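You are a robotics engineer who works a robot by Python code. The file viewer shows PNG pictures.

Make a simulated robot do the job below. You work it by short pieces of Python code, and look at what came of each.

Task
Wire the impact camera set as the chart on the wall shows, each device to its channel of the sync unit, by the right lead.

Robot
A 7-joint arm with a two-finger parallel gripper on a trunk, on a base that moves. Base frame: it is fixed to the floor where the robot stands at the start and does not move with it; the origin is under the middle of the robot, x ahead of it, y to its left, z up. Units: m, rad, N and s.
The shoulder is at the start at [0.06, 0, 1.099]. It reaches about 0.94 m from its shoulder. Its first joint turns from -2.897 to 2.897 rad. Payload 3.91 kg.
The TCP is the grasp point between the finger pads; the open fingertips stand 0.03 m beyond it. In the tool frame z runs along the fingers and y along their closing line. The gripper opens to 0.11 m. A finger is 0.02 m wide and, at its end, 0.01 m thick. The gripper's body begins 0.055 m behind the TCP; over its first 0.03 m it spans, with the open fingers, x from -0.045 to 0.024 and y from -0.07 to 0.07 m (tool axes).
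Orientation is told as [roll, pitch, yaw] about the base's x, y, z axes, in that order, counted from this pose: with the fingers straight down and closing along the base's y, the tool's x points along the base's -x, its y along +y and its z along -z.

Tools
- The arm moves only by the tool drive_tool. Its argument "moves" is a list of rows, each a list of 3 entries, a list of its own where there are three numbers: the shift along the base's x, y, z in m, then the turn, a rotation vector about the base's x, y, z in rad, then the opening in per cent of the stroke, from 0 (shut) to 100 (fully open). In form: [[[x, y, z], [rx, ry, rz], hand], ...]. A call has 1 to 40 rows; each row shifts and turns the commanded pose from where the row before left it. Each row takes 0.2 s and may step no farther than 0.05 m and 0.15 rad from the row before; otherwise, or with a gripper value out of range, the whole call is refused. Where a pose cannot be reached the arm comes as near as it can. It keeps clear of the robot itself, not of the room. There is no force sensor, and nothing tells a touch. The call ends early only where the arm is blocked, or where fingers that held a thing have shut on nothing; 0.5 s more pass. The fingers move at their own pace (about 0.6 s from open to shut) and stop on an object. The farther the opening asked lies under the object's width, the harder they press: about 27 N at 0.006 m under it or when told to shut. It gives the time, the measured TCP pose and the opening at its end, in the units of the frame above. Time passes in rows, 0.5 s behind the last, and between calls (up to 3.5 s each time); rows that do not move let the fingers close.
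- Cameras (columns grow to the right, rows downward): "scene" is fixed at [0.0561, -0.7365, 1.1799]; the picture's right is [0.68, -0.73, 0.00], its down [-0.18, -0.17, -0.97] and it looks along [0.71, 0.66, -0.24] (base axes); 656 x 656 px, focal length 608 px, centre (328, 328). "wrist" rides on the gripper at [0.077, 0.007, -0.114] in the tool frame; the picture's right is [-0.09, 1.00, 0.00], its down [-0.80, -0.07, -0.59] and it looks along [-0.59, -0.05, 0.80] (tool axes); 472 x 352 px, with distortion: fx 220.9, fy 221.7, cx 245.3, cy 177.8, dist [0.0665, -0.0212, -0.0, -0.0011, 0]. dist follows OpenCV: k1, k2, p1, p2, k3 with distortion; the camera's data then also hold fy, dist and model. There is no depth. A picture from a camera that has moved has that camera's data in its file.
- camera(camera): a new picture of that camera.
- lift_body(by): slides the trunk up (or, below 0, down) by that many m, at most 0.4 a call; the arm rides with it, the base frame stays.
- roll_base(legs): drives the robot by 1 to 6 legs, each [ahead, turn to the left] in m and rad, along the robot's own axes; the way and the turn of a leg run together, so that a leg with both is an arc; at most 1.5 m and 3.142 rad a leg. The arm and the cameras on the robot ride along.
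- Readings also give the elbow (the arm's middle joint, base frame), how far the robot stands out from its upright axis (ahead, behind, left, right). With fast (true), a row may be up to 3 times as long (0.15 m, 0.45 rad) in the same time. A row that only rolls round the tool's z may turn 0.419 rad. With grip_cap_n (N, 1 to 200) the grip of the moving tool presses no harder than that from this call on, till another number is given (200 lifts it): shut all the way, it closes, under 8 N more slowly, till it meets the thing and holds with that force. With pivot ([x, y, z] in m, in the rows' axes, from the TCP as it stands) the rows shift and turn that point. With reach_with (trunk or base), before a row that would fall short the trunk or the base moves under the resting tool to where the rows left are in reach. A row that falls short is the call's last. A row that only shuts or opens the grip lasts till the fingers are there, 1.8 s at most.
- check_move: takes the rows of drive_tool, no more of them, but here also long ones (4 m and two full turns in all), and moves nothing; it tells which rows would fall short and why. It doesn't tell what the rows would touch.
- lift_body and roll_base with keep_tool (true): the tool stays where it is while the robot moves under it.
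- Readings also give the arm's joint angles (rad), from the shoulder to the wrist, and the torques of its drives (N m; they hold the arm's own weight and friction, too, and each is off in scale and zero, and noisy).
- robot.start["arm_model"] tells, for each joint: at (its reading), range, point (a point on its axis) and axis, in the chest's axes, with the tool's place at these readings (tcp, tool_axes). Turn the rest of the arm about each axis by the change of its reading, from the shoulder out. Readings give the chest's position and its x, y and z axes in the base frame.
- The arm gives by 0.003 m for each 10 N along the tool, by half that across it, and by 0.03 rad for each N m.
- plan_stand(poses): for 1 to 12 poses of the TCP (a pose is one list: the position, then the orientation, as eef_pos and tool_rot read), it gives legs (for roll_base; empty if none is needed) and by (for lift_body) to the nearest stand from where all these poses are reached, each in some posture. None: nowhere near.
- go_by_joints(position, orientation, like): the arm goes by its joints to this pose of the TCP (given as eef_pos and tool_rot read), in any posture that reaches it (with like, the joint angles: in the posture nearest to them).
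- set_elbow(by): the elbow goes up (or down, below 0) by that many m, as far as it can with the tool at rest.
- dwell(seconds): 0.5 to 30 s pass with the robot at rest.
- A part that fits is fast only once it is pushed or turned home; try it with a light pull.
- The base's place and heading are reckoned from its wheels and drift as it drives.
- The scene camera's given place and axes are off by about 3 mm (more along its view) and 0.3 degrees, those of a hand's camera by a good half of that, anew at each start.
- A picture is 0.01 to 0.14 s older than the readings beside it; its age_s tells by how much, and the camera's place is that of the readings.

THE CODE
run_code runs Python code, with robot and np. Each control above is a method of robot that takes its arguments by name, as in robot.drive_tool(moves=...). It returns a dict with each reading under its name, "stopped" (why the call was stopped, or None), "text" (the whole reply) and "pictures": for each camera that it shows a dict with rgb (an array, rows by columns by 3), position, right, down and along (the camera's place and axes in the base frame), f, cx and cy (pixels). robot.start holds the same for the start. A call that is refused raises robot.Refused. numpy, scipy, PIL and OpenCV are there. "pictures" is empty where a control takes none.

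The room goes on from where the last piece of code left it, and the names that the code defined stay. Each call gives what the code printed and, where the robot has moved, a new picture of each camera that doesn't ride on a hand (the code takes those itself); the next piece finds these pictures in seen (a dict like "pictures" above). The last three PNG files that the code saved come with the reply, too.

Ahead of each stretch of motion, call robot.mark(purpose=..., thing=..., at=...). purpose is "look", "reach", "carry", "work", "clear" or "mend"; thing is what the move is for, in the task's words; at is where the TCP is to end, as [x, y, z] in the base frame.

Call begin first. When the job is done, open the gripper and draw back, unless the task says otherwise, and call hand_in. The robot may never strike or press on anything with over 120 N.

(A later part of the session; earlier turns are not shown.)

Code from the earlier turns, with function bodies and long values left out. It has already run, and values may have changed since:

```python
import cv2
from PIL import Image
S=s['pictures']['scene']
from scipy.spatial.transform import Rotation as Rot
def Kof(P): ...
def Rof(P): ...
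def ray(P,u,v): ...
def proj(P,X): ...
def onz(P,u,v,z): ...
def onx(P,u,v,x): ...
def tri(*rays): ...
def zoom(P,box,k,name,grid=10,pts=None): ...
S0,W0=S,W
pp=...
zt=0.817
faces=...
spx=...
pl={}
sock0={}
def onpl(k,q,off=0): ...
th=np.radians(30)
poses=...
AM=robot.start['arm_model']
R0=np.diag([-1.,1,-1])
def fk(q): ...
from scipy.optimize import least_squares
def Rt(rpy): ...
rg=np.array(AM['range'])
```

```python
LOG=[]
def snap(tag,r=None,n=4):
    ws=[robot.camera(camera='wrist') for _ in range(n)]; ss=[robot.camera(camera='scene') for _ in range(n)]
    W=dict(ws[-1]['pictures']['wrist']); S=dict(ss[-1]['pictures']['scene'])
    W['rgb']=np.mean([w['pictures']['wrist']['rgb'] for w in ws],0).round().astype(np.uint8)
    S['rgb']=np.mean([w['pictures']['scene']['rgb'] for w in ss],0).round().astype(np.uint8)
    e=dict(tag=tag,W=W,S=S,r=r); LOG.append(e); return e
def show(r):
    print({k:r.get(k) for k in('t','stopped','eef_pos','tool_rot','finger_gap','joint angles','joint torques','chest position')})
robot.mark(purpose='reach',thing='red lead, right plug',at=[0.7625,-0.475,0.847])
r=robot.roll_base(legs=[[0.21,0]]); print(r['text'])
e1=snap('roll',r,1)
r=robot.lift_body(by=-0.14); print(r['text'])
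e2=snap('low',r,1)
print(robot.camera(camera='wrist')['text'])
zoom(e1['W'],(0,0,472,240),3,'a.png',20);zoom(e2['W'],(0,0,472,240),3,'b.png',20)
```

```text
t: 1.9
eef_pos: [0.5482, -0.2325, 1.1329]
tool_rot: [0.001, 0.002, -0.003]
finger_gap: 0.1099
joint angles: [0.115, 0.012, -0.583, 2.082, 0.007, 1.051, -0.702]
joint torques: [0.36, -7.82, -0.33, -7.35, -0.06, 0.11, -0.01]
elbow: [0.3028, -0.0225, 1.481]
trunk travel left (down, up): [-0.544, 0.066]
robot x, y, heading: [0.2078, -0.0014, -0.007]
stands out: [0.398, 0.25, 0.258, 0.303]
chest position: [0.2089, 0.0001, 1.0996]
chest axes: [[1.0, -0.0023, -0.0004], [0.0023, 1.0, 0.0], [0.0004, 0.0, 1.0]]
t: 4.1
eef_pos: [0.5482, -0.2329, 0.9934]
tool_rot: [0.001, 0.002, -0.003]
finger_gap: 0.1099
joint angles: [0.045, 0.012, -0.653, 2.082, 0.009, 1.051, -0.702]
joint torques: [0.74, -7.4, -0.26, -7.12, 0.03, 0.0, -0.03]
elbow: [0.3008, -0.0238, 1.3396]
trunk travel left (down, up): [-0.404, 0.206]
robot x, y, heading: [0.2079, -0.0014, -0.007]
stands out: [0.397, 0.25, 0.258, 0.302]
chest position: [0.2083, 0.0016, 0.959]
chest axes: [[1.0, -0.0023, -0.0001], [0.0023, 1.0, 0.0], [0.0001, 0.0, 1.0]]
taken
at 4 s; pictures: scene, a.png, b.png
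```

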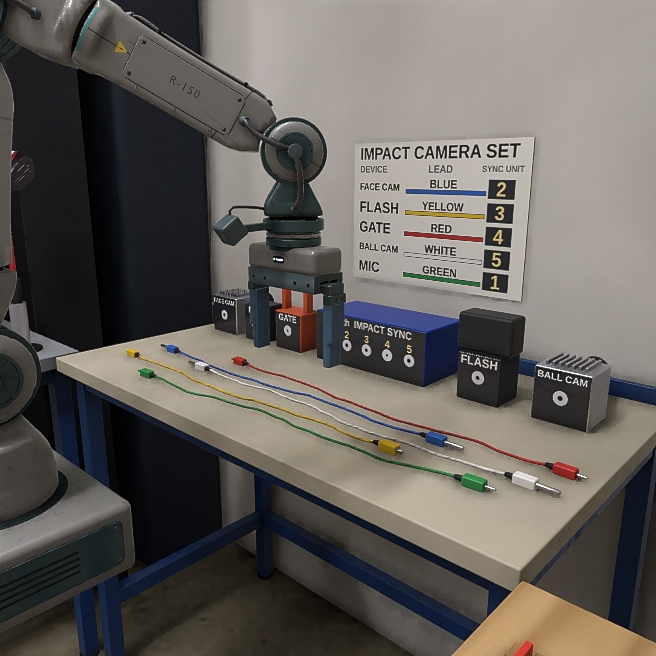

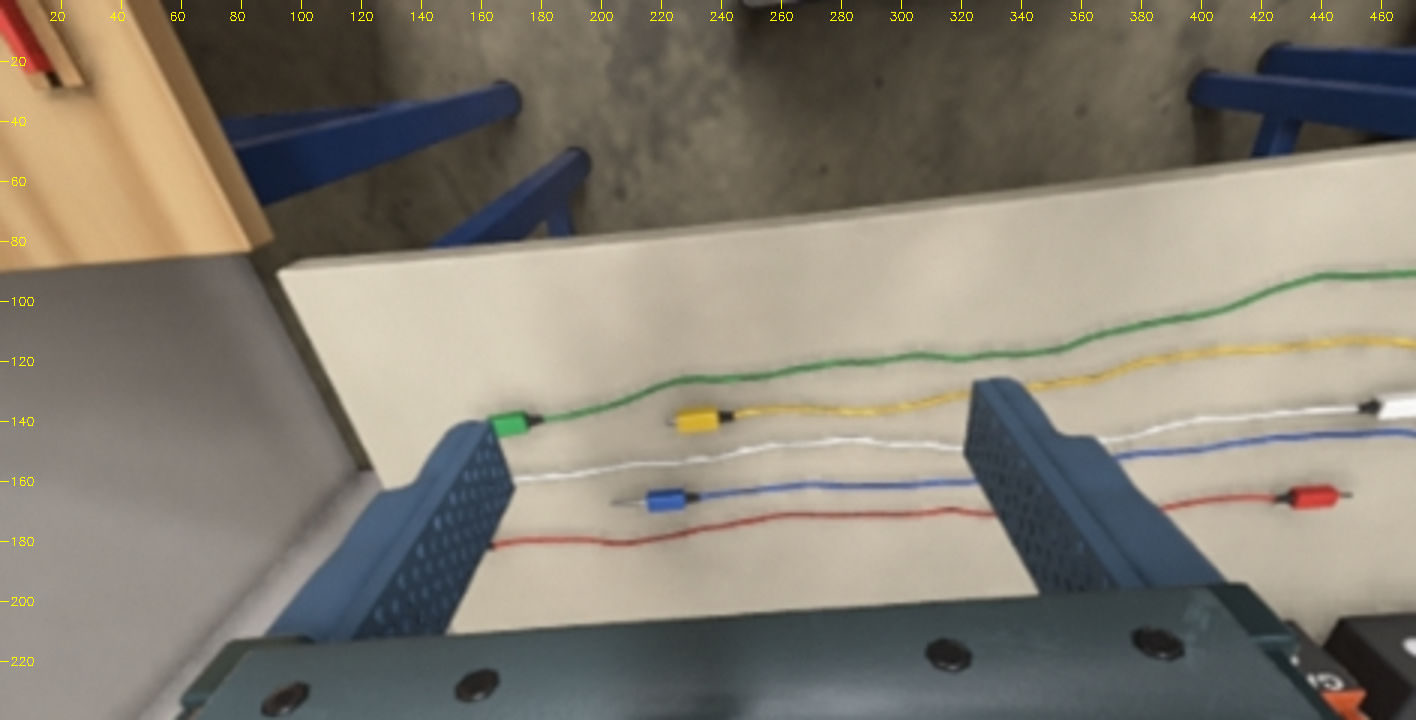

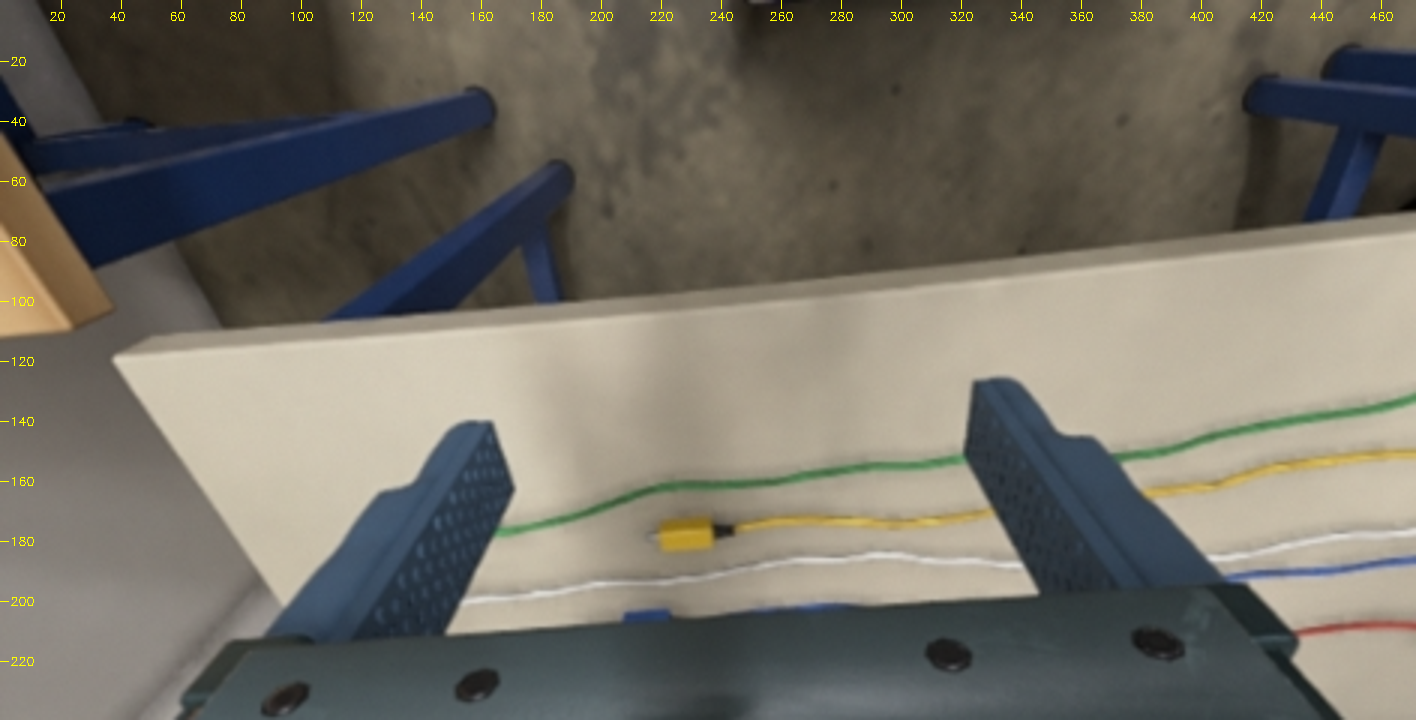

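```python
def z3(x,y): return (x/3-.5,y/3-.5)
W1,W2=e1['W'],e2['W']
print('yR',tri(ray(S0,388.5,446.5),ray(W1,*z3(698,420))),tri(ray(S0,388.5,446.5),ray(W2,*z3(686,535))))
print('bR',tri(ray(S0,435.8,438.8),ray(W1,*z3(666,500))))
print('rL',tri(ray(S0,239.4,360.5),ray(W1,*z3(1314,497))))
print('corner',tri(ray(S0,521,571),ray(W1,*z3(277,270))),tri(ray(S0,521,571),ray(W2,*z3(112,357))))
from scipy.spatial.transform import Slerp
from scipy.interpolate import PchipInterpolator
CMD=dict(p=np.array(r['eef_pos'],float),R=Rot.from_euler('xyz',r['tool_rot']),g=100.)
def ori(yaw,pitch=-th,roll=0): return Rot.from_euler('xyz',[roll,pitch,yaw])
def plan(wps,v=0.04,w=0.125,smooth=0.03,nmin=2):
    # wps: list of (p,R,g); smooth path with eased ends
    P=[CMD['p']]+[np.array(a[0],float) for a in wps]; Rs=[CMD['R']]+[a[1] for a in wps]; G=[CMD['g']]+[a[2] for a in wps]
    d=[max(np.linalg.norm(P[i+1]-P[i])/v,(Rs[i+1]*Rs[i].inv()).magnitude()/w,1e-3) for i in range(len(wps))]
    s=np.r_[0,np.cumsum(d)]; N=400; u=np.linspace(0,s[-1],N)
    E=np.array([R.as_euler('xyz') for R in Rs])
    X=np.c_[np.array(P),E,G]; D=np.array([np.interp(u,s,X[:,j]) for j in range(7)]).T
    if len(wps)>1:
        k=min(N//2-1,max(1,int(smooth/v/s[-1]*N))); ker=np.hanning(2*k+3)[1:-1]; ker/=ker.sum()
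        ext=np.r_[2*D[0]-D[k:0:-1],D,2*D[-1]-D[-2:-k-2:-1]]
        D=np.array([np.convolve(ext[:,j],ker,'valid') for j in range(7)]).T
    n=nmin
    while True:
        i=np.arange(n); vel=np.minimum(1,np.minimum(i+.7,n-1-i+.5)/2.2)
        if vel.sum()>=s[-1]: break
        n+=1
    t=np.cumsum(vel)/vel.sum()*s[-1]
    Q=np.array([np.interp(t,u,D[:,j]) for j in range(7)]).T; Q[-1]=X[-1]
    rows=[];p=CMD['p'];R=CMD['R']
    for q in Q:
        Rn=Rot.from_euler('xyz',q[3:6]); rows.append([(q[:3]-p).tolist(),(Rn*R.inv()).as_rotvec().tolist(),float(np.clip(q[6],0,100))]); p=q[:3];R=Rn
    return rows
def run(rows,**kw):
    global LAST
    r=robot.drive_tool(moves=rows,**kw); LAST=r
    for m in rows:
        CMD['p']=CMD['p']+np.array(m[0]); CMD['R']=Rot.from_rotvec(m[1])*CMD['R']; CMD['g']=m[2]
    print('t',r['t'],'stop',r['stopped'],'pos',r['eef_pos'],'err mm',((np.array(r['eef_pos'])-CMD['p'])*1e3).round(1),'rot',r['tool_rot'],'cmd',CMD['R'].as_euler('xyz').round(3),'gap',r['finger_gap'])
    print('   q',r['joint angles'],'tau',r['joint torques'],'chest z',r['chest position'][2])
    if r['stopped']: print(r['text'])
    return r
def pct(gap): return gap/0.11*100
def dirv(yaw): return np.array([np.cos(yaw),np.sin(yaw),0])
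rows=plan([([0.765,-0.455,0.905],ori(np.radians(-89.1)),pct(0.04))]); print(len(rows)); print(robot.check_move(moves=rows)['text'])
zoom(e2['S'],(200,190,360,380),6,'a.png')
```

```text
yR (array([ 0.6839, -0.2725,  0.8161]), [np.float64(0.001163610864447836), np.float64(0.0011636108644477014)]) (array([ 0.6822, -0.2732,  0.8169]), [np.float64(0.0007153793544179195), np.float64(0.0007153793544178743)])
bR (array([ 0.7498, -0.3063,  0.8159]), [np.float64(0.000860028577588127), np.float64(0.0008600285775883551)])
rL (array([0.7879, 0.1762, 0.8222]), [np.float64(0.0015047374211040194), np.float64(0.001504737421103839)])
corner (array([ 0.5662, -0.5234,  0.8042]), [np.float64(0.0004855761509096039), np.float64(0.0004855761509095842)]) (array([ 0.5678, -0.523 ,  0.8036]), [np.float64(0.0009776604665842038), np.float64(0.000977660466584194)])
15
every row is in reach
at 4 s; pictures: scene, a.png
```

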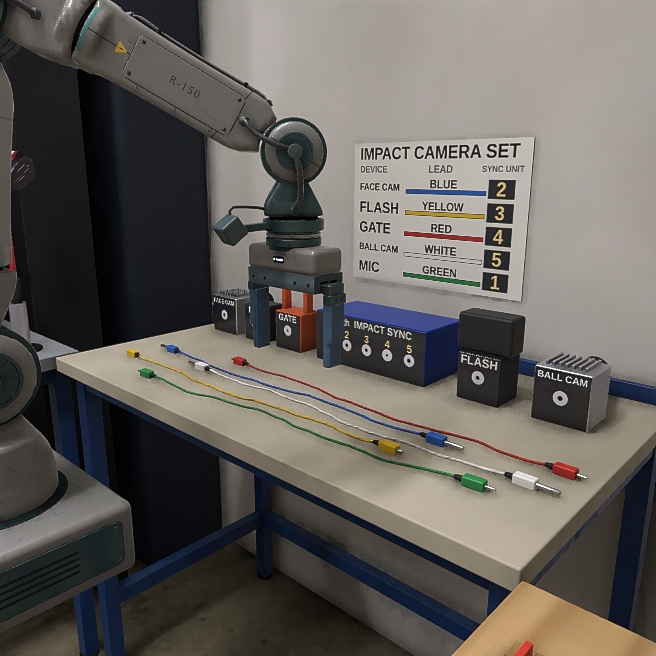

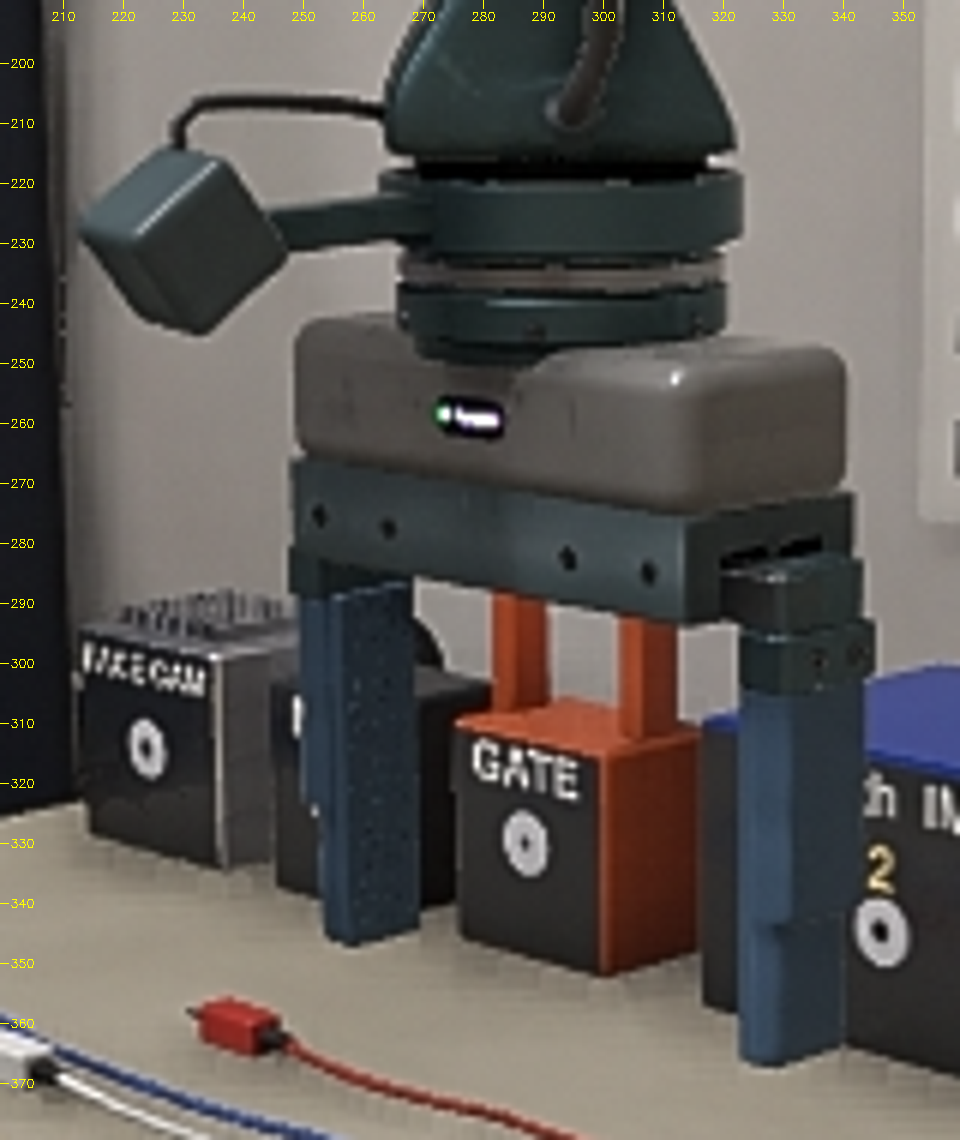

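```python
robot.mark(purpose='reach',thing='red lead, right plug',at=[0.778,-0.467,0.842])
r=run(plan([([0.778,-0.455,0.885],ori(np.radians(-89.1)),pct(0.036))]))
e3=snap('hov_rR',r)
zoom(e3['W'],(0,0,472,240),3,'a.png',20);zoom(e3['W'],(190,50,310,170),8,'b.png',10);zoom(e3['S'],(480,360,620,510),7,'c.png',10)
print({k:v for k,v in e3['W'].items() if k!='rgb'})
```

```text
t 7.6 stop None pos [0.7768, -0.454, 0.8854] err mm [-1.2  1.   0.4] rot [-0.002, -0.521, -1.556] cmd [-0.    -0.524 -1.555] gap 0.038
   q [0.115, 0.983, -0.93, 1.297, 0.454, 0.796, 0.661] tau [0.44, -22.74, -6.2, -6.07, -0.25, -0.47, -0.04] chest z 0.9588
{'position': array([ 0.7831, -0.3306,  0.9473]), 'right': array([ 0.9972, -0.0619,  0.0422]), 'down': array([-0.0636, -0.4012,  0.9137]), 'along': array([-0.0396, -0.9139, -0.404 ]), 'f': 220.9, 'cx': 245.3, 'cy': 177.8, 'fy': 221.7, 'dist': array([ 0.0665, -0.0212, -0.    , -0.0011,  0.    ]), 'model': 'radial', 'age_s': 0.044}
at 8 s; pictures: scene, a.png, b.png, c.png
```

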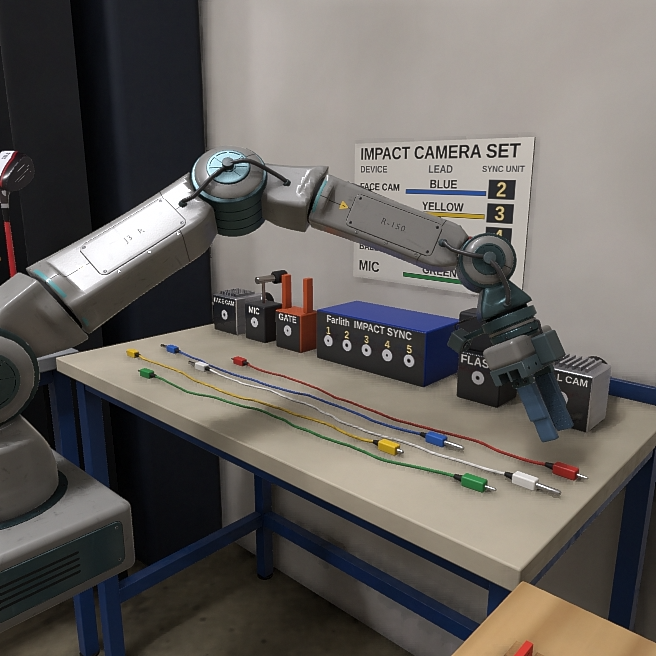

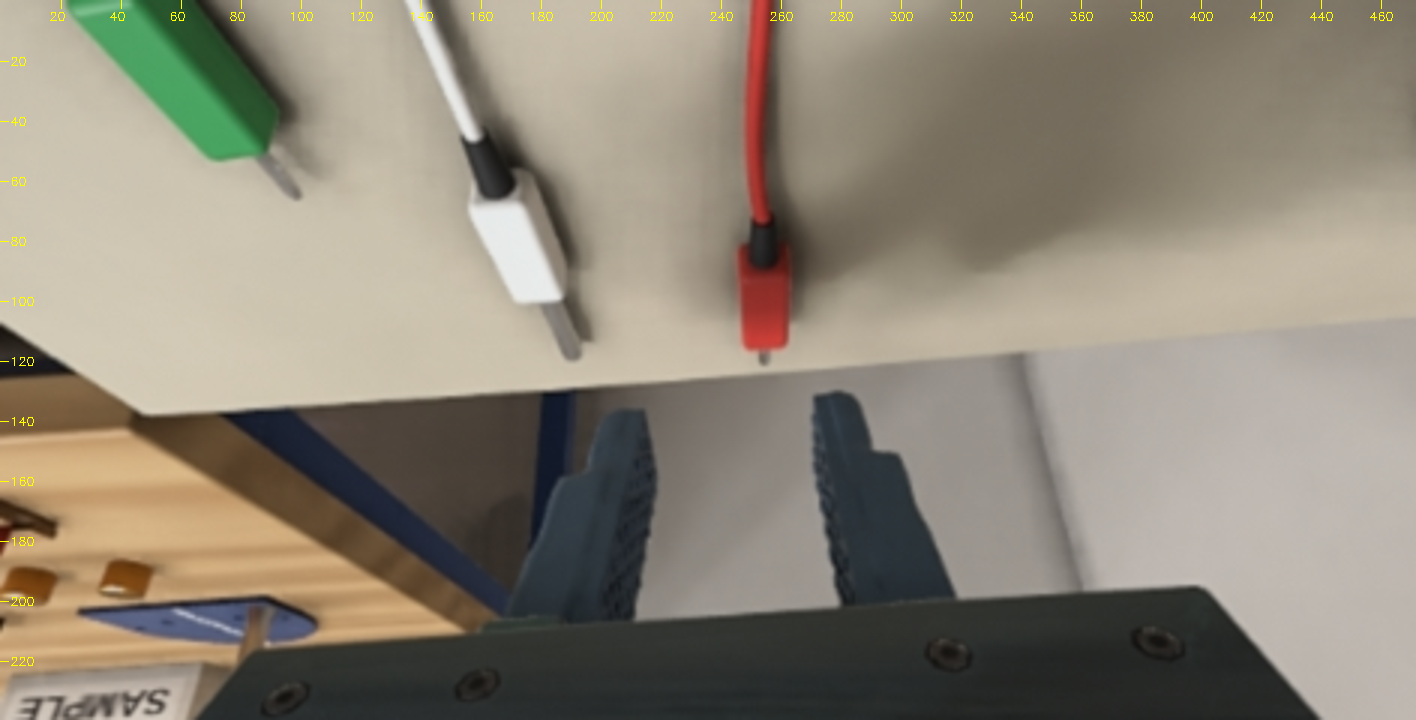

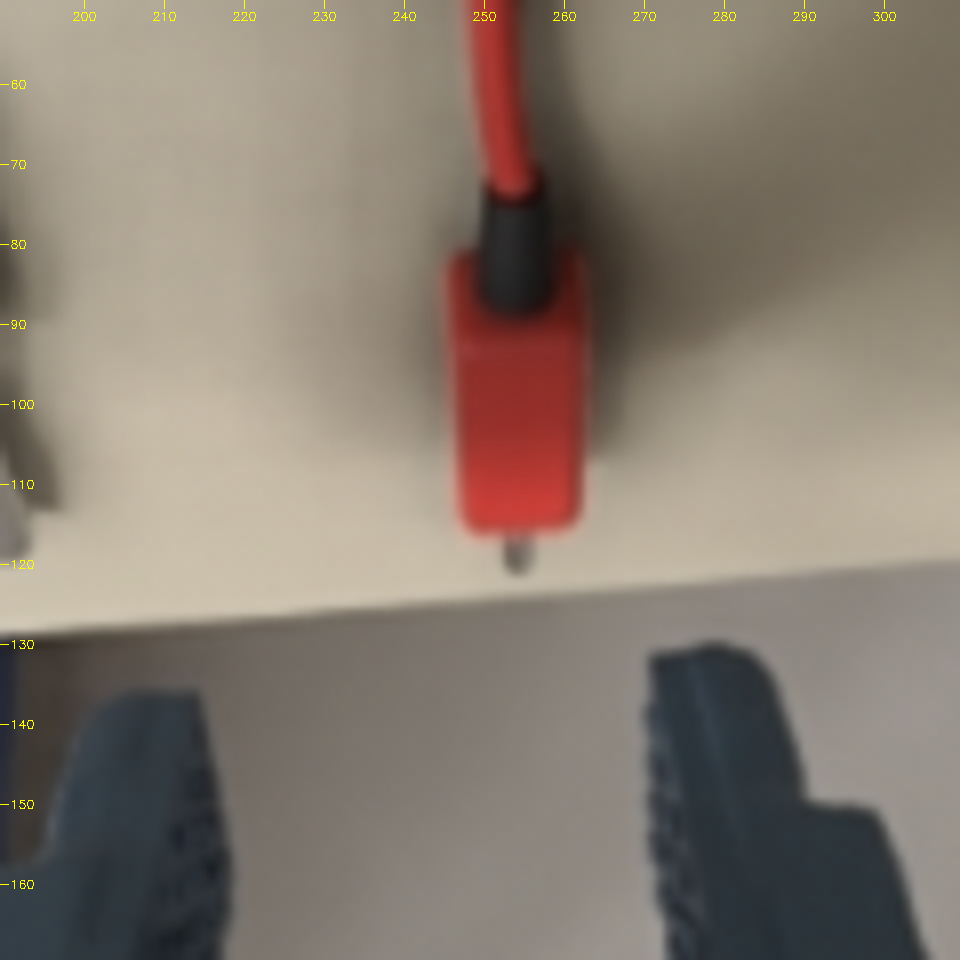

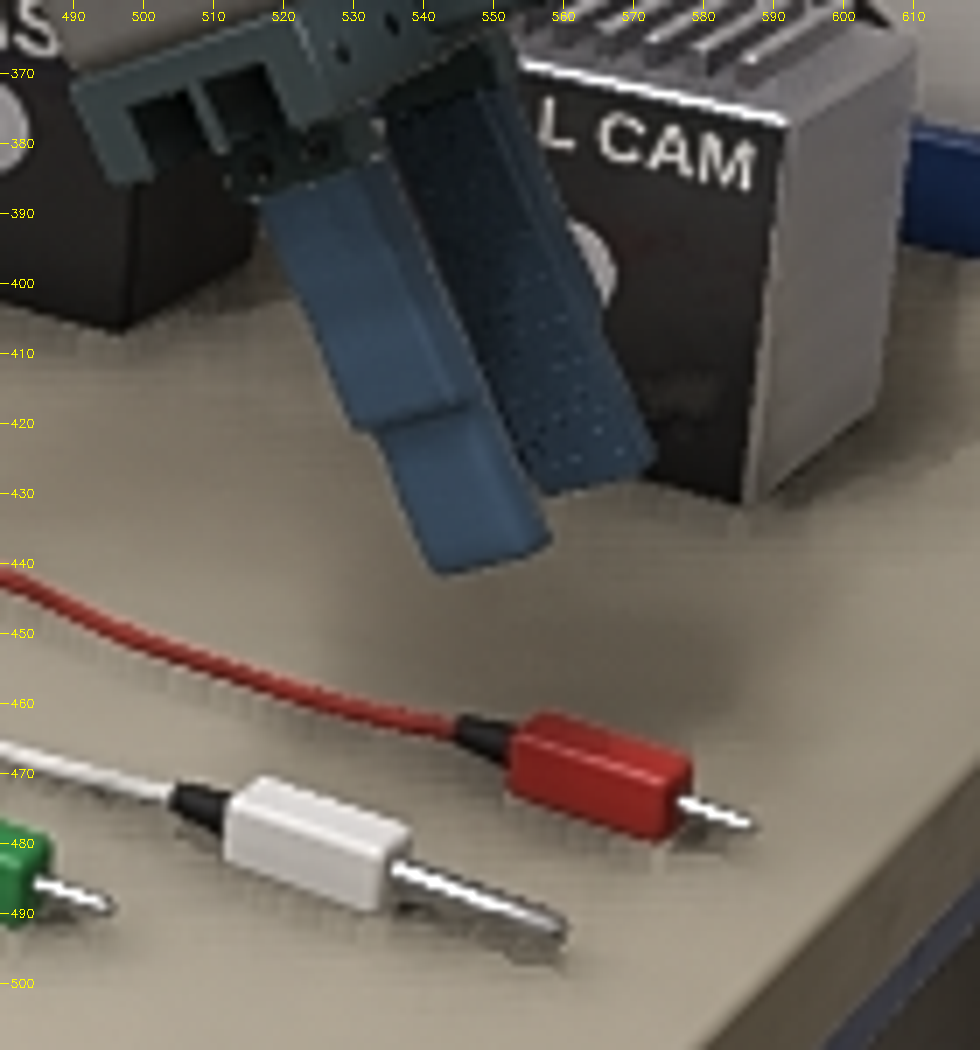

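```python
def toolT(r): return np.array(r['eef_pos'],float),Rt(r['tool_rot'])
def tipc(gap): return np.array([[sx*0.01,sy*gap/2,0.03] for sy in(-1,1) for sx in(1,-1)])
for e in(e1,e2,e3):
    p,R=toolT(e['r']); X=p+tipc(e['r']['finger_gap'])@R.T
    print(e['tag'],'W',proj(e['W'],X).round(1).tolist(),'S',proj(e['S'],X).round(1).tolist())
    print('  cam in tool',R.T@(e['W']['position']-p),(Rof(e['W'])@R).round(4).tolist())
p,R=toolT(e3['r']); X=p+tipc(0.038)@R.T
a=zoom(e3['S'],(525,405,585,450),14,None,10,proj(e3['S'],X))
p,R=toolT(e2['r']); X2=p+tipc(0.11)@R.T
b=zoom(e2['S'],(235,320,295,365),14,None,10,proj(e2['S'],X2))
Image.fromarray(np.hstack([a,b])).save('a.png')
zoom(e2['W'],(140,115,350,175),8,'b.png',10,proj(e2['W'],X2))
zoom(e3['W'],(30,30,290,170),6,'c.png',10,proj(e3['W'],X))
W3=e3['W']
print('red tip',tri(ray(S0,588,477.7),ray(W3,254.2,120.6)))
print('white tip',tri(ray(S0,560,492.8),ray(W3,*z3(574,356))))
print('green tip',tri(ray(S0,496,489.3),ray(W3,*z3(299,197))))
print('corner',tri(ray(S0,521,571),ray(W3,*z3(145,415))))
```

```text
roll W [[167.0, 137.6], [174.9, 161.4], [323.0, 124.8], [319.6, 150.4]] S [[324.9, 248.3], [337.3, 246.8], [258.1, 241.0], [270.6, 239.7]]
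  cam in tool [ 0.0768  0.0074 -0.1151] [[-0.0888, 0.9961, 0.0014], [-0.8003, -0.0705, -0.5954], [-0.5929, -0.054, 0.8034]]
low W [[168.2, 138.6], [176.0, 162.3], [324.3, 126.3], [320.7, 151.7]] S [[325.3, 371.4], [337.1, 367.4], [261.4, 352.6], [273.3, 349.4]]
  cam in tool [ 0.0777  0.0063 -0.1145] [[-0.0854, 0.9963, 0.0011], [-0.7997, -0.0679, -0.5965], [-0.5942, -0.0519, 0.8026]]
hov_rR W [[215.6, 133.7], [220.0, 158.0], [269.2, 129.4], [269.8, 154.2]] S [[546.3, 443.2], [560.8, 439.7], [558.3, 433.9], [572.5, 430.4]]
  cam in tool [ 0.0761  0.0079 -0.1151] [[-0.0875, 0.9962, -0.0005], [-0.802, -0.0707, -0.5932], [-0.5909, -0.0515, 0.8051]]
red tip (array([ 0.787 , -0.5051,  0.8112]), [np.float64(0.0005880566527008967), np.float64(0.0005880566527011902)])
white tip (array([ 0.7279, -0.4944,  0.811 ]), [np.float64(0.00010756216872831914), np.float64(0.000107562168728331)])
green tip (array([ 0.6833, -0.4348,  0.8114]), [np.float64(0.0005171474623089168), np.float64(0.0005171474623087983)])
corner (array([ 0.5686, -0.5222,  0.8021]), [np.float64(0.00022440375653289492), np.float64(0.00022440375653290612)])
at 8 s; pictures: a.png, b.png, c.png
```

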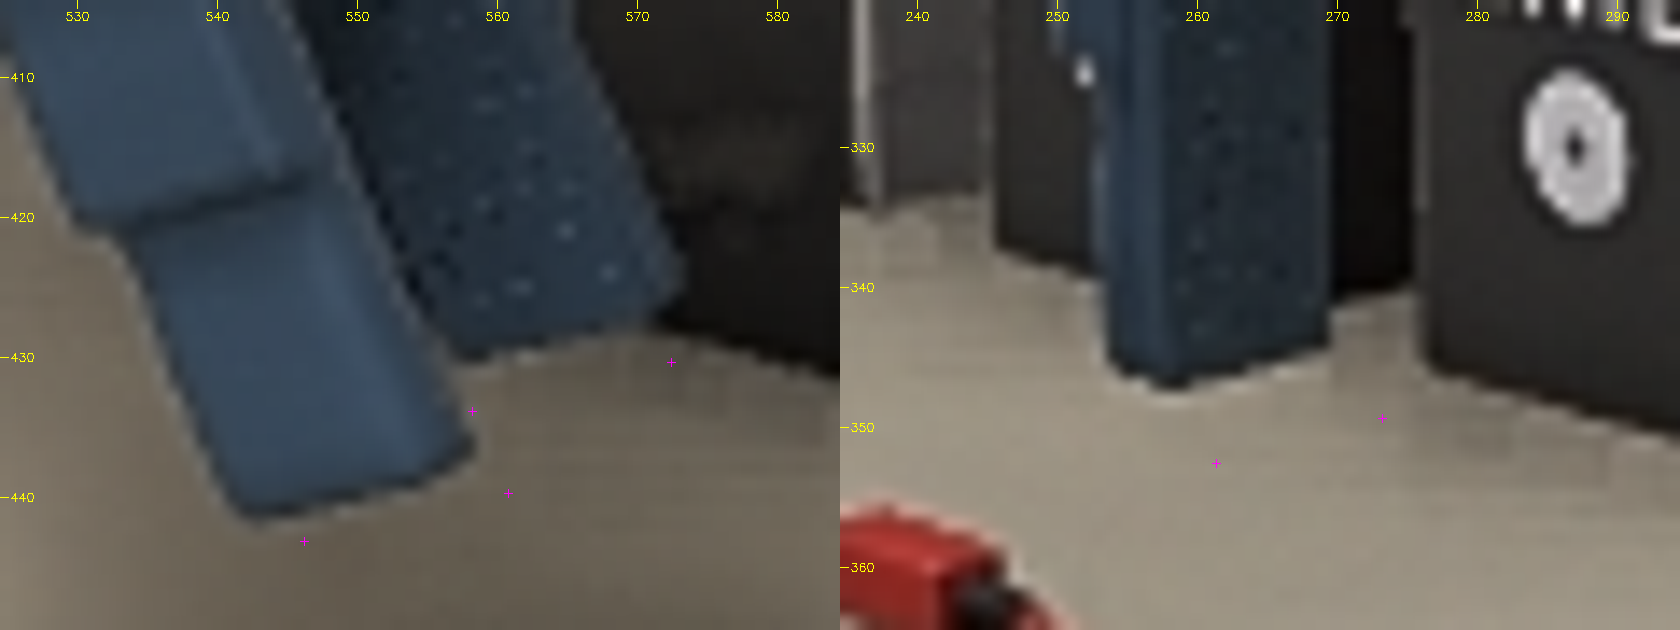

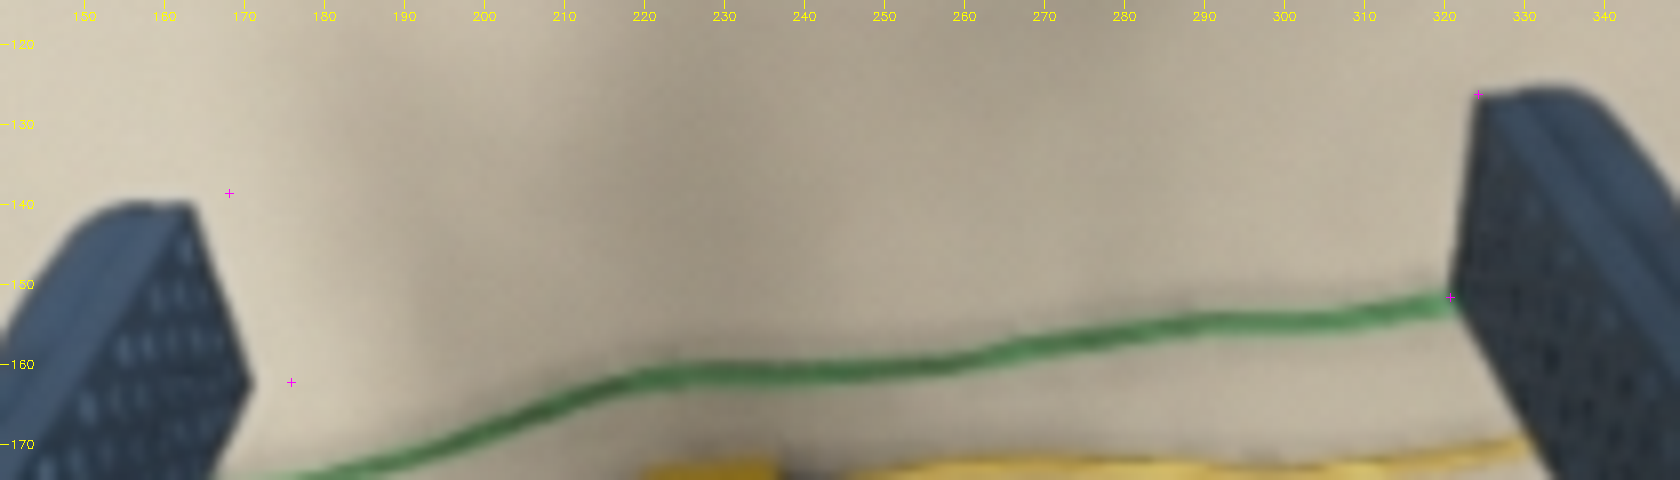

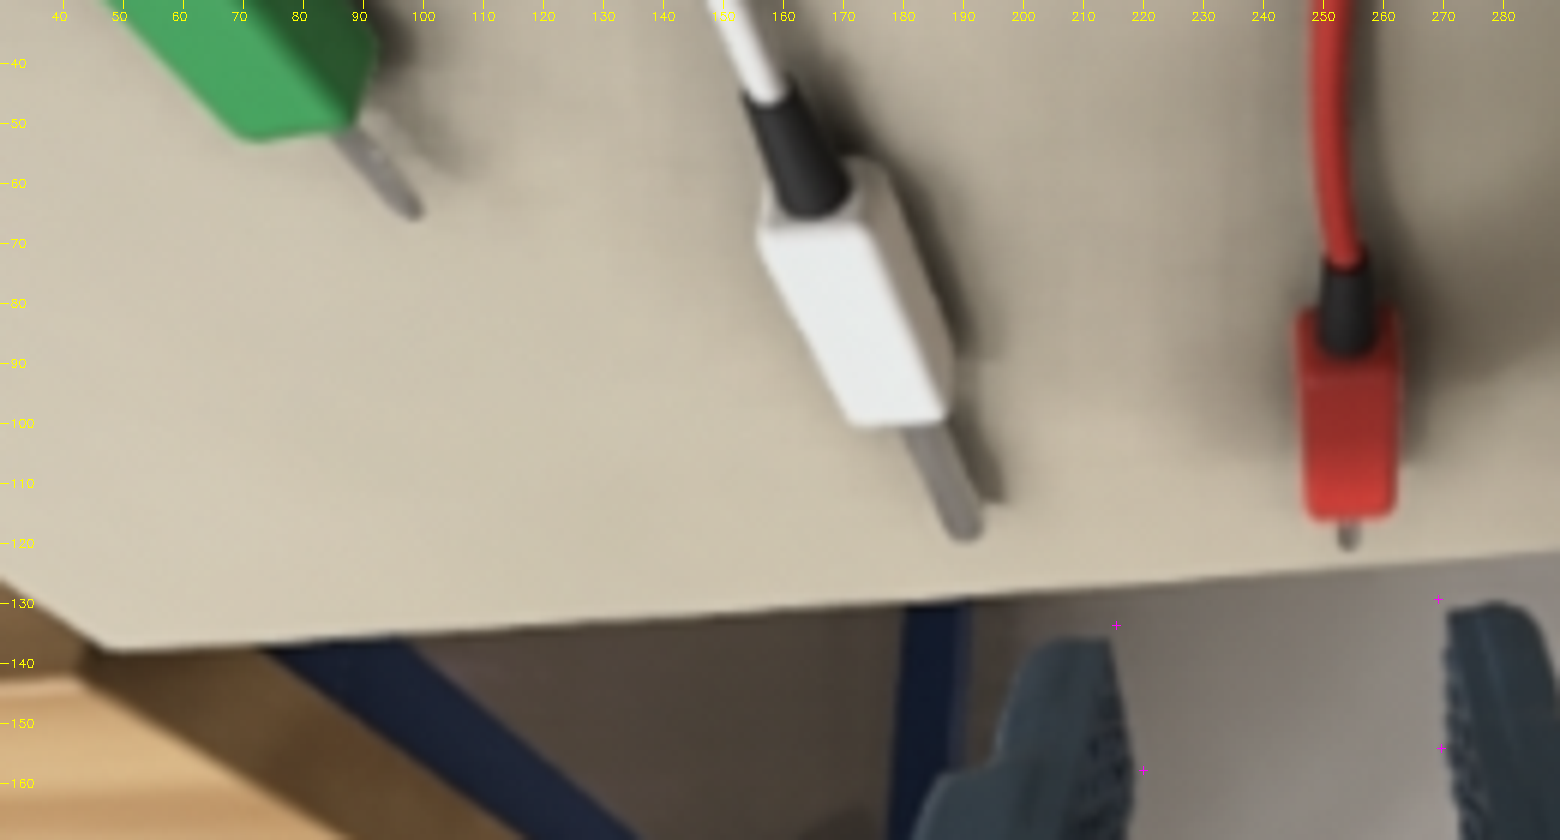

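```python
e0=dict(tag='start',W=W0,S=S0,r=robot.start)
def camintool(e):
    p,R=toolT(e['r']); return R.T@(e['W']['position']-p),Rof(e['W'])@R
cs=[camintool(e) for e in(e0,e1,e2,e3)]
CT=np.mean([c[0] for c in cs],0); CR=Rot.from_matrix([c[1] for c in cs]).mean().as_matrix(); print(CT,CR)
def toolE(e):
    p,R=toolT(e['r']); R2=Rof(e['W']).T@CR; Rm=Rot.from_matrix([R,R2]).mean().as_matrix()
    p2=e['W']['position']-Rm@CT
    return (p+p2)/2,Rm
def mk(P,pos,Rc,fs=1):
    Q=dict(P); Q['position']=pos; Q['right'],Q['down'],Q['along']=Rc; Q['f']=P['f']*fs
    if 'fy' in P: Q['fy']=P['fy']*fs
    return Q
rv=lambda v:Rot.from_rotvec(v).as_matrix()
def camS(c,P=None):
    P=P or S0; Rc=Rof(S0); return mk(P,S0['position']+Rc.T@c[0:3],rv(c[3:6])@Rc,1+c[12])
def camW(c,P,p,R): return mk(P,p+R@(CT+c[6:9]),rv(c[9:12])@CR@R.T,1+c[13])
views={'e0':e0,'e1':e1,'e2':e2,'e3':e3}
OBS=[('gL','S',(146.2,372.7)),('gL','e0',(461.5,176.3)),
('yR','S',(388.5,446.5)),('yR','e1',z3(698,420)),('yR','e2',z3(686,535)),
('bR','S',(435.8,438.8)),('bR','e1',z3(666,500)),('rL','S',(239.4,360.5)),('rL','e1',z3(1314,497)),
('corner','S',(521,571)),('corner','e1',z3(277,270)),('corner','e2',z3(112,357)),('corner','e3',(48,138)),
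('rRt','S',(586.8,477.4)),('rRt','e3',(254.2,119.7)),('wRt','S',(558.3,492.2)),('wRt','e3',(190.3,117)),('gRt','S',(495,489)),('gRt','e3',(98.3,64.2))]
FOBS=[('e2',(0.01,1),(257,347.3)),('e2',(-0.01,1),(269.5,344.2)),('e3',(0.01,1),(557,430.8)),('e3',(-0.01,1),(572,427)),('e3',(-0.01,-1),(558.8,436.8))]
WOBS=[(0.1099,0.01,-1,(163.5,139.8)),(0.1099,-0.01,-1,(171.5,162.5)),(0.1099,0.01,1,(324,126.5)),(0.1099,-0.01,1,(320.7,151.5)),(0.038,0.01,-1,(214.3,135.8)),(0.038,0.01,1,(270.6,131.3))]
flat=['gL','yR','bR','rL','rRt','wRt','gRt']; level=[]
def bundle(verbose=True):
    names=sorted({o[0] for o in OBS}); vs=list(views); T={k:toolE(views[k]) for k in vs}
    X0=[tri(*[ray(S0 if v=='S' else views[v]['W'],*q) for n_,v,q in OBS if n_==n])[0] for n in names]
    x0=np.r_[np.zeros(17),np.zeros(6*len(vs)),np.ravel(X0)]
    sig=np.r_[.004,.004,.006,[.006]*3,.002,.002,.003,[.0035]*3,.002,.004,.001,.001,.0005]
    def un(x):
        c=x[:17]; dv=x[17:17+6*len(vs)].reshape(-1,6); X=dict(zip(names,x[17+6*len(vs):].reshape(-1,3)))
        TT={k:(T[k][0]+d[:3],rv(d[3:])@T[k][1]) for k,d in zip(vs,dv)}; return c,dv,X,TT
    def f(x):
        c,dv,X,TT=un(x); C={k:camW(c,views[k]['W'],*TT[k]) for k in vs}; C['S']=camS(c); res=[]
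        for n,v,q in OBS: res+=list((proj(C[v],X[n])[0]-q)/(1. if n=='corner' else .4))
        for v,(xx,sy),q in FOBS:
            p,R=TT[v]; res+=list((proj(C['S'],p+R@[xx+np.sign(xx)*c[16],sy*(views[v]['r']['finger_gap']+c[15])/2,.03+c[14]])[0]-q)/.7)
        Ct=camW(c,W0,np.zeros(3),np.eye(3))
        for g,xx,sy,q in WOBS: res+=list((proj(Ct,[xx+np.sign(xx)*c[16],sy*(g+c[15])/2,.03+c[14]])[0]-q)/.5)
        for grp in (flat,level):
            if grp: z=np.array([X[n][2] for n in grp]); res+=list((z-z.mean())/.0004)
        res+=list(c/sig)
        for k,d in zip(vs,dv): res+=list(d/(np.r_[[.0005]*3,[.0018]*3] if k!='e0' else np.r_[.002,.002,.0005,.002,.002,.004]))
        return np.array(res)
    s=least_squares(f,x0,x_scale=.001); c,dv,X,TT=un(s.x)
    sd=np.sqrt(np.diag(np.linalg.inv(s.jac.T@s.jac)))
    if verbose:
        print('cost',s.cost,'n',len(s.fun)-len(x0),'c',c,'\nsd',sd[:17]); print(s.fun[:2*(len(OBS)+len(FOBS)+len(WOBS))].round(1))
        for n,d in zip(names,sd[17+6*len(vs):].reshape(-1,3)): print(n,X[n],d)
    return c,X,TT
CAL,PX,TT=bundle()
```

```text
[ 0.0772  0.0071 -0.115 ] [[-0.0874  0.9962  0.0009]
 [-0.8003 -0.0697 -0.5955]
 [-0.5932 -0.0528  0.8033]]
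cost 7.992266956598078 n 43 c [ 0.004   0.0026  0.0061  0.0045  0.0004  0.0048 -0.0005  0.0011  0.0022  0.0011  0.0009 -0.0011  0.0002  0.0021 -0.0003  0.0014 -0.0003] 
sd [0.0022 0.0022 0.0023 0.0025 0.0026 0.0018 0.0006 0.0004 0.0012 0.0024 0.0024 0.002  0.0019 0.0035 0.0009 0.0005 0.0002]
[-0.1  0.1 -0.1  0.2  0.2  0.2 -0.2 -0.3  0.5  0.1  0.2  0.1  0.3 -0.2 -0.2 -0.1 -0.2  0.1 -0.8  0.1 -0.   0.7 -0.6 -0.1  0.4 -0.2 -0.6  0.4  0.3  0.5  0.4
 -0.3 -0.2 -0.2  0.4 -0.1 -0.2 -0.1  0.8  0.1 -0.4  0.2  0.6 -0.6 -1.   0.1  0.3 -0.1  0.2 -0.4  0.3  0.7 -0.1 -0.1 -0.3 -0.  -0.  -0.1  0.1 -0.3]
bR [ 0.7546 -0.3067  0.8088] [0.0012 0.0009 0.0011]
corner [ 0.5691 -0.5245  0.8002] [0.0011 0.0009 0.0013]
gL [0.6293 0.252  0.8088] [0.0023 0.0036 0.0011]
gRt [ 0.6832 -0.4368  0.8087] [0.0007 0.0007 0.0011]
rL [0.7989 0.1857 0.8088] [0.0022 0.0028 0.0012]
rRt [ 0.7872 -0.5062  0.8087] [0.0006 0.0009 0.0011]
wRt [ 0.728  -0.4952  0.8087] [0.0006 0.0008 0.0011]
yR [ 0.6882 -0.2732  0.8089] [0.0009 0.0008 0.0011]
at 8 s; pictures: none, as the robot has not moved
```

```python
ZC=0.8088
def cams(e):
    p,R=toolE(e); return camS(CAL,e['S']),camW(CAL,e['W'],p,R)
def score(rgb,col):
    a=rgb.astype(np.float32); R,G,B=a[...,0],a[...,1],a[...,2]; s=R+G+B+20
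    if col=='r': return (R-np.maximum(G,B))/s,0.18
    if col=='g': return (G-R)/s,0.085
    if col=='b': return (B-R)/s,0.13
    if col=='y': return (np.minimum(R,G*1.2)-B)/s,0.2
UP=6
def blob(P,col,seed,rad,thr=None,op=None):
    x0,y0=int(seed[0]-rad),int(seed[1]-rad); x0=max(x0,0);y0=max(y0,0)
    im=cv2.resize(P['rgb'][y0:y0+2*rad,x0:x0+2*rad],None,fx=UP,fy=UP,interpolation=cv2.INTER_CUBIC)
    sc,t=score(im,col); m=(sc>(thr or t)).astype(np.uint8)
    k=int(op*UP)|1; m=cv2.morphologyEx(m,cv2.MORPH_OPEN,cv2.getStructuringElement(cv2.MORPH_ELLIPSE,(k,k)))
    n,lab,st,ce=cv2.connectedComponentsWithStats(m); i=1+np.argmax(st[1:,4])
    c=cv2.findContours((lab==i).astype(np.uint8),cv2.RETR_EXTERNAL,cv2.CHAIN_APPROX_NONE)[0][0][:,0]
    return (c+.5)/UP-.5+[x0,y0]
DIRS=np.array([[np.cos(a),np.sin(a)] for a in np.linspace(0,2*np.pi,36,endpoint=False)])
SG=np.array([[a,b,c] for a in(-1,1) for b in(-1,1) for c in(-1,1)])
DIM=np.array([0.032,0.014,0.014]); RHO=0.0018
def supp(P,c,R,dim):
    X=c+(SG*(dim/2-RHO))@R.T; u=proj(P,X); d=(c-P['position'])@P['along']
    return (u@DIRS.T).max(0)+RHO*P['f']/d
def Rz(a): return rv([0,0,a])
PIN={'r':(0.014,0.00175),'g':(0.014,0.00175),'y':(0.0095,0.00275),'b':(0.030,0.00318),'w':(0.030,0.00318)}
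def draw(P,c,R,col,rad,k,extra=None,cen=None):
    u=proj(P,c if cen is None else cen)[0]; x0,y0=int(u[0]-rad),int(u[1]-rad); a=zoom(P,(x0,y0,x0+2*rad,y0+2*rad),k,None,10,extra)
    f=lambda q:tuple(((q-[x0,y0]+.5)*k).round().astype(int).tolist())
    V=proj(P,c+(SG*DIM/2)@R.T)
    for i in range(8):
        for j in range(i):
            if np.abs(SG[i]-SG[j]).sum()==2: cv2.line(a,f(V[i]),f(V[j]),(0,255,255),1)
    L,pr=PIN[col]; t=c+R[:,0]*(DIM[0]/2+L-pr); cv2.circle(a,f(proj(P,t)[0]),int(pr*P['f']/((t-P['position'])@P['along'])*k),(255,0,255),1)
    return a
Sc=camS(CAL,e3['S']); Wc=camW(CAL,W3,*TT['e3'])
c0=onz(Sc,565.4,470.5,ZC)
hs=(blob(Sc,'r',proj(Sc,c0)[0],20,op=3)@DIRS.T).max(0); hw=(blob(Wc,'r',proj(Wc,c0)[0],24,op=1.5)@DIRS.T).max(0)
def f(x): return np.r_[supp(Sc,x[:3],Rz(x[3]),x[4:7])-hs,supp(Wc,x[:3],Rz(x[3]),x[4:7])-hw]
s=least_squares(f,np.r_[c0,-1.55,DIM],x_scale=.001); print(s.x,s.fun.std(),np.degrees(s.x[3]))
DIM=s.x[4:7]
Image.fromarray(np.hstack([draw(Sc,s.x[:3],Rz(s.x[3]),'r',30,13),draw(Wc,s.x[:3],Rz(s.x[3]),'r',30,13)])).save('a.png')
PL={}
for k,(t,c,b) in pp.items():
    T,C,B=[onz(Sc,*q,ZC) for q in(t,c,b)]; PL[k]=(C,np.arctan2(*(T-B)[1::-1]))
    print(k,C,'tip',np.linalg.norm(T-C).round(4),'back',np.linalg.norm(B-C).round(4),'yaw',np.degrees(PL[k][1]).round(1))
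zt=ZC-0.007
for k,(a,b,c) in faces.items():
    A,B=onz(Sc,*a,zt),onz(Sc,*b,zt); d=(A-B)/np.linalg.norm(A-B); n=np.array([d[1],-d[0],0]); pl[k]=(A,n)
for k,q in spx.items():
    A,n=pl[k if k in pl else 'sync']; o,r_=ray(Sc,*q); X=o+r_*((A-o)@n)/(r_@n); sock0[k]=X; print(k,X)
```

```text
[ 0.7879 -0.4786  0.8087 -1.5992  0.0296  0.0133  0.0123] 0.2945856766891861 -91.6300964130995
gL [0.6295 0.2521 0.8088] tip 0.0226 back 0.0254 yaw 95.8
yL [0.6796 0.3888 0.8088] tip 0.0211 back 0.0228 yaw 96.1
bL [0.7547 0.3563 0.8088] tip 0.0448 back 0.0233 yaw 91.9
wL [0.7249 0.2109 0.8088] tip 0.0431 back 0.0264 yaw 90.3
rL [0.7987 0.1852 0.8088] tip 0.0256 back 0.0235 yaw 92.7
gR [ 0.6799 -0.4098  0.8088] tip 0.0283 back 0.0277 yaw -85.4
yR [ 0.6884 -0.2729  0.8088] tip 0.0241 back 0.0267 yaw -86.6
bR [ 0.7547 -0.3066  0.8088] tip 0.0438 back 0.0265 yaw -88.5
wR [ 0.7285 -0.4531  0.8088] tip 0.0447 back 0.0271 yaw -88.7
rR [ 0.7873 -0.4796  0.8088] tip 0.0282 back 0.0271 yaw -88.3
face [0.9369 0.4104 0.8444]
mic [0.938  0.3021 0.8443]
gate [0.9396 0.1944 0.8436]
1 [0.9392 0.0737 0.8442]
2 [0.9397 0.0242 0.8442]
3 [ 0.9403 -0.0253  0.8442]
4 [ 0.9408 -0.0749  0.8442]
5 [ 0.9413 -0.1246  0.8441]
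flash [ 0.9417 -0.2647  0.844 ]
ball [ 0.9421 -0.4045  0.8443]
at 8 s; pictures: a.png
```

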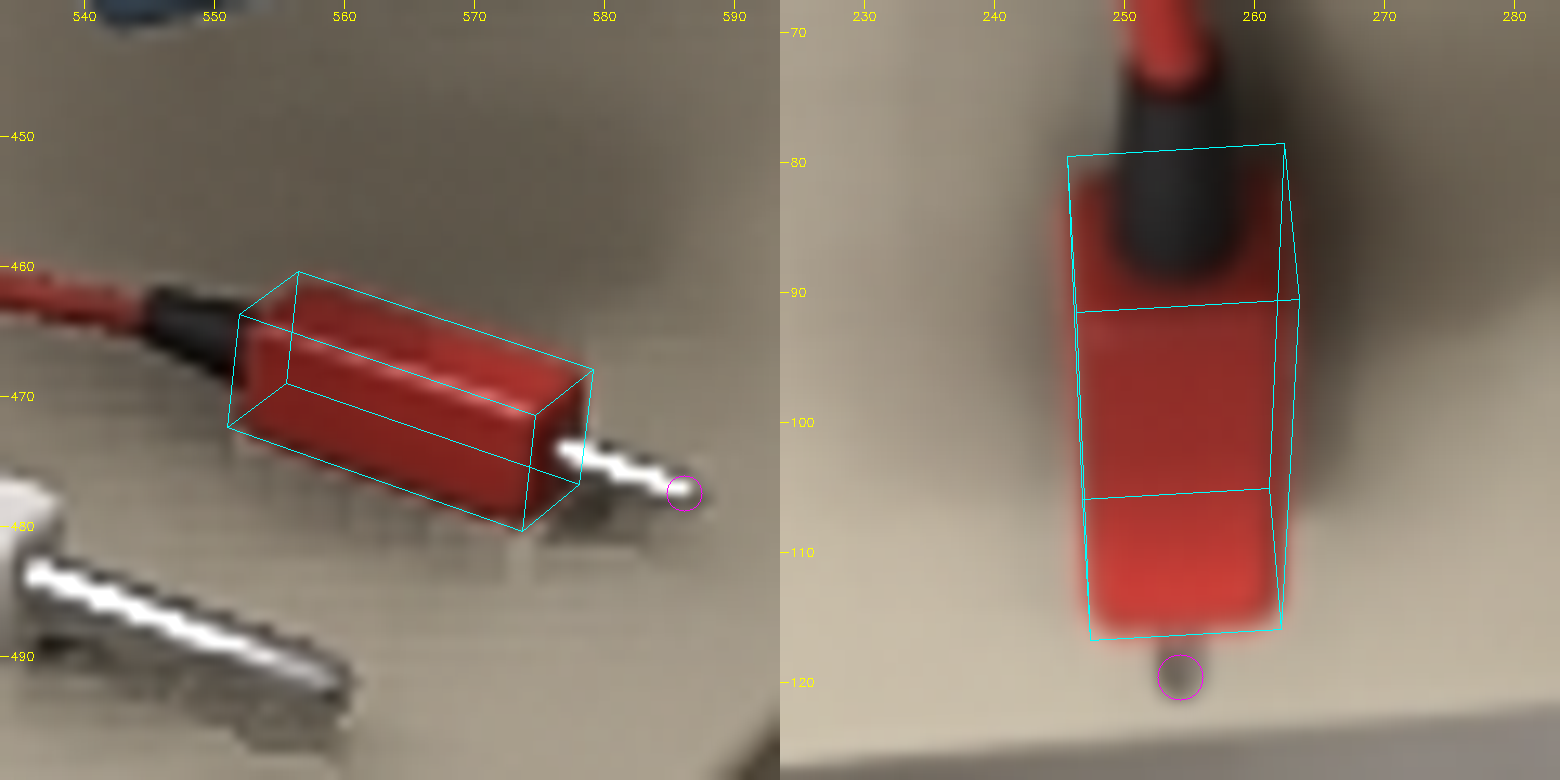

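```python
DIM=np.array([0.030,0.013,0.013]); ZG=0.835
off=TT['e3'][0]-CMD['p']; print(off); CMD['p']=CMD['p']+off*0.7
C=np.array([0.7879,-0.4786,ZC]); yaw=np.radians(-91)
g=C-0.013*dirv(yaw); g[2]=ZG
robot.mark(purpose='reach',thing='red lead, right plug',at=g.tolist())
rows=plan([(g+[0,0.002,0.018],ori(yaw),pct(0.03)),(g,ori(yaw),pct(0.03))],v=0.02,smooth=0.012)+[[[0,0,0],[0,0,0],0]]
r=run(rows); e4=snap('grip_rR',r)
Sc,Wc=cams(e4); p,R=toolE(e4); print(p,R.T@(C-p))
Image.fromarray(np.hstack([draw(Sc,C,Rz(yaw),'r',35,11),draw(Wc,C,Rz(yaw),'r',35,11)])).save('a.png')
```

```text
[-0.0008  0.0005  0.0006]
t 9.3 stop None pos [0.7879, -0.467, 0.8345] err mm [-0.2 -1.4 -0.5] rot [0.0, -0.526, -1.586] cmd [ 0.    -0.524 -1.588] gap 0.013
   q [0.15, 1.084, -0.902, 1.243, 0.478, 0.757, 0.719] tau [0.62, -23.64, -6.6, -5.1, -0.26, -0.4, -0.07] chest z 0.9588
[ 0.7878 -0.4673  0.8342] [0.0029 0.0002 0.0276]
at 9 s; pictures: scene, a.png
```

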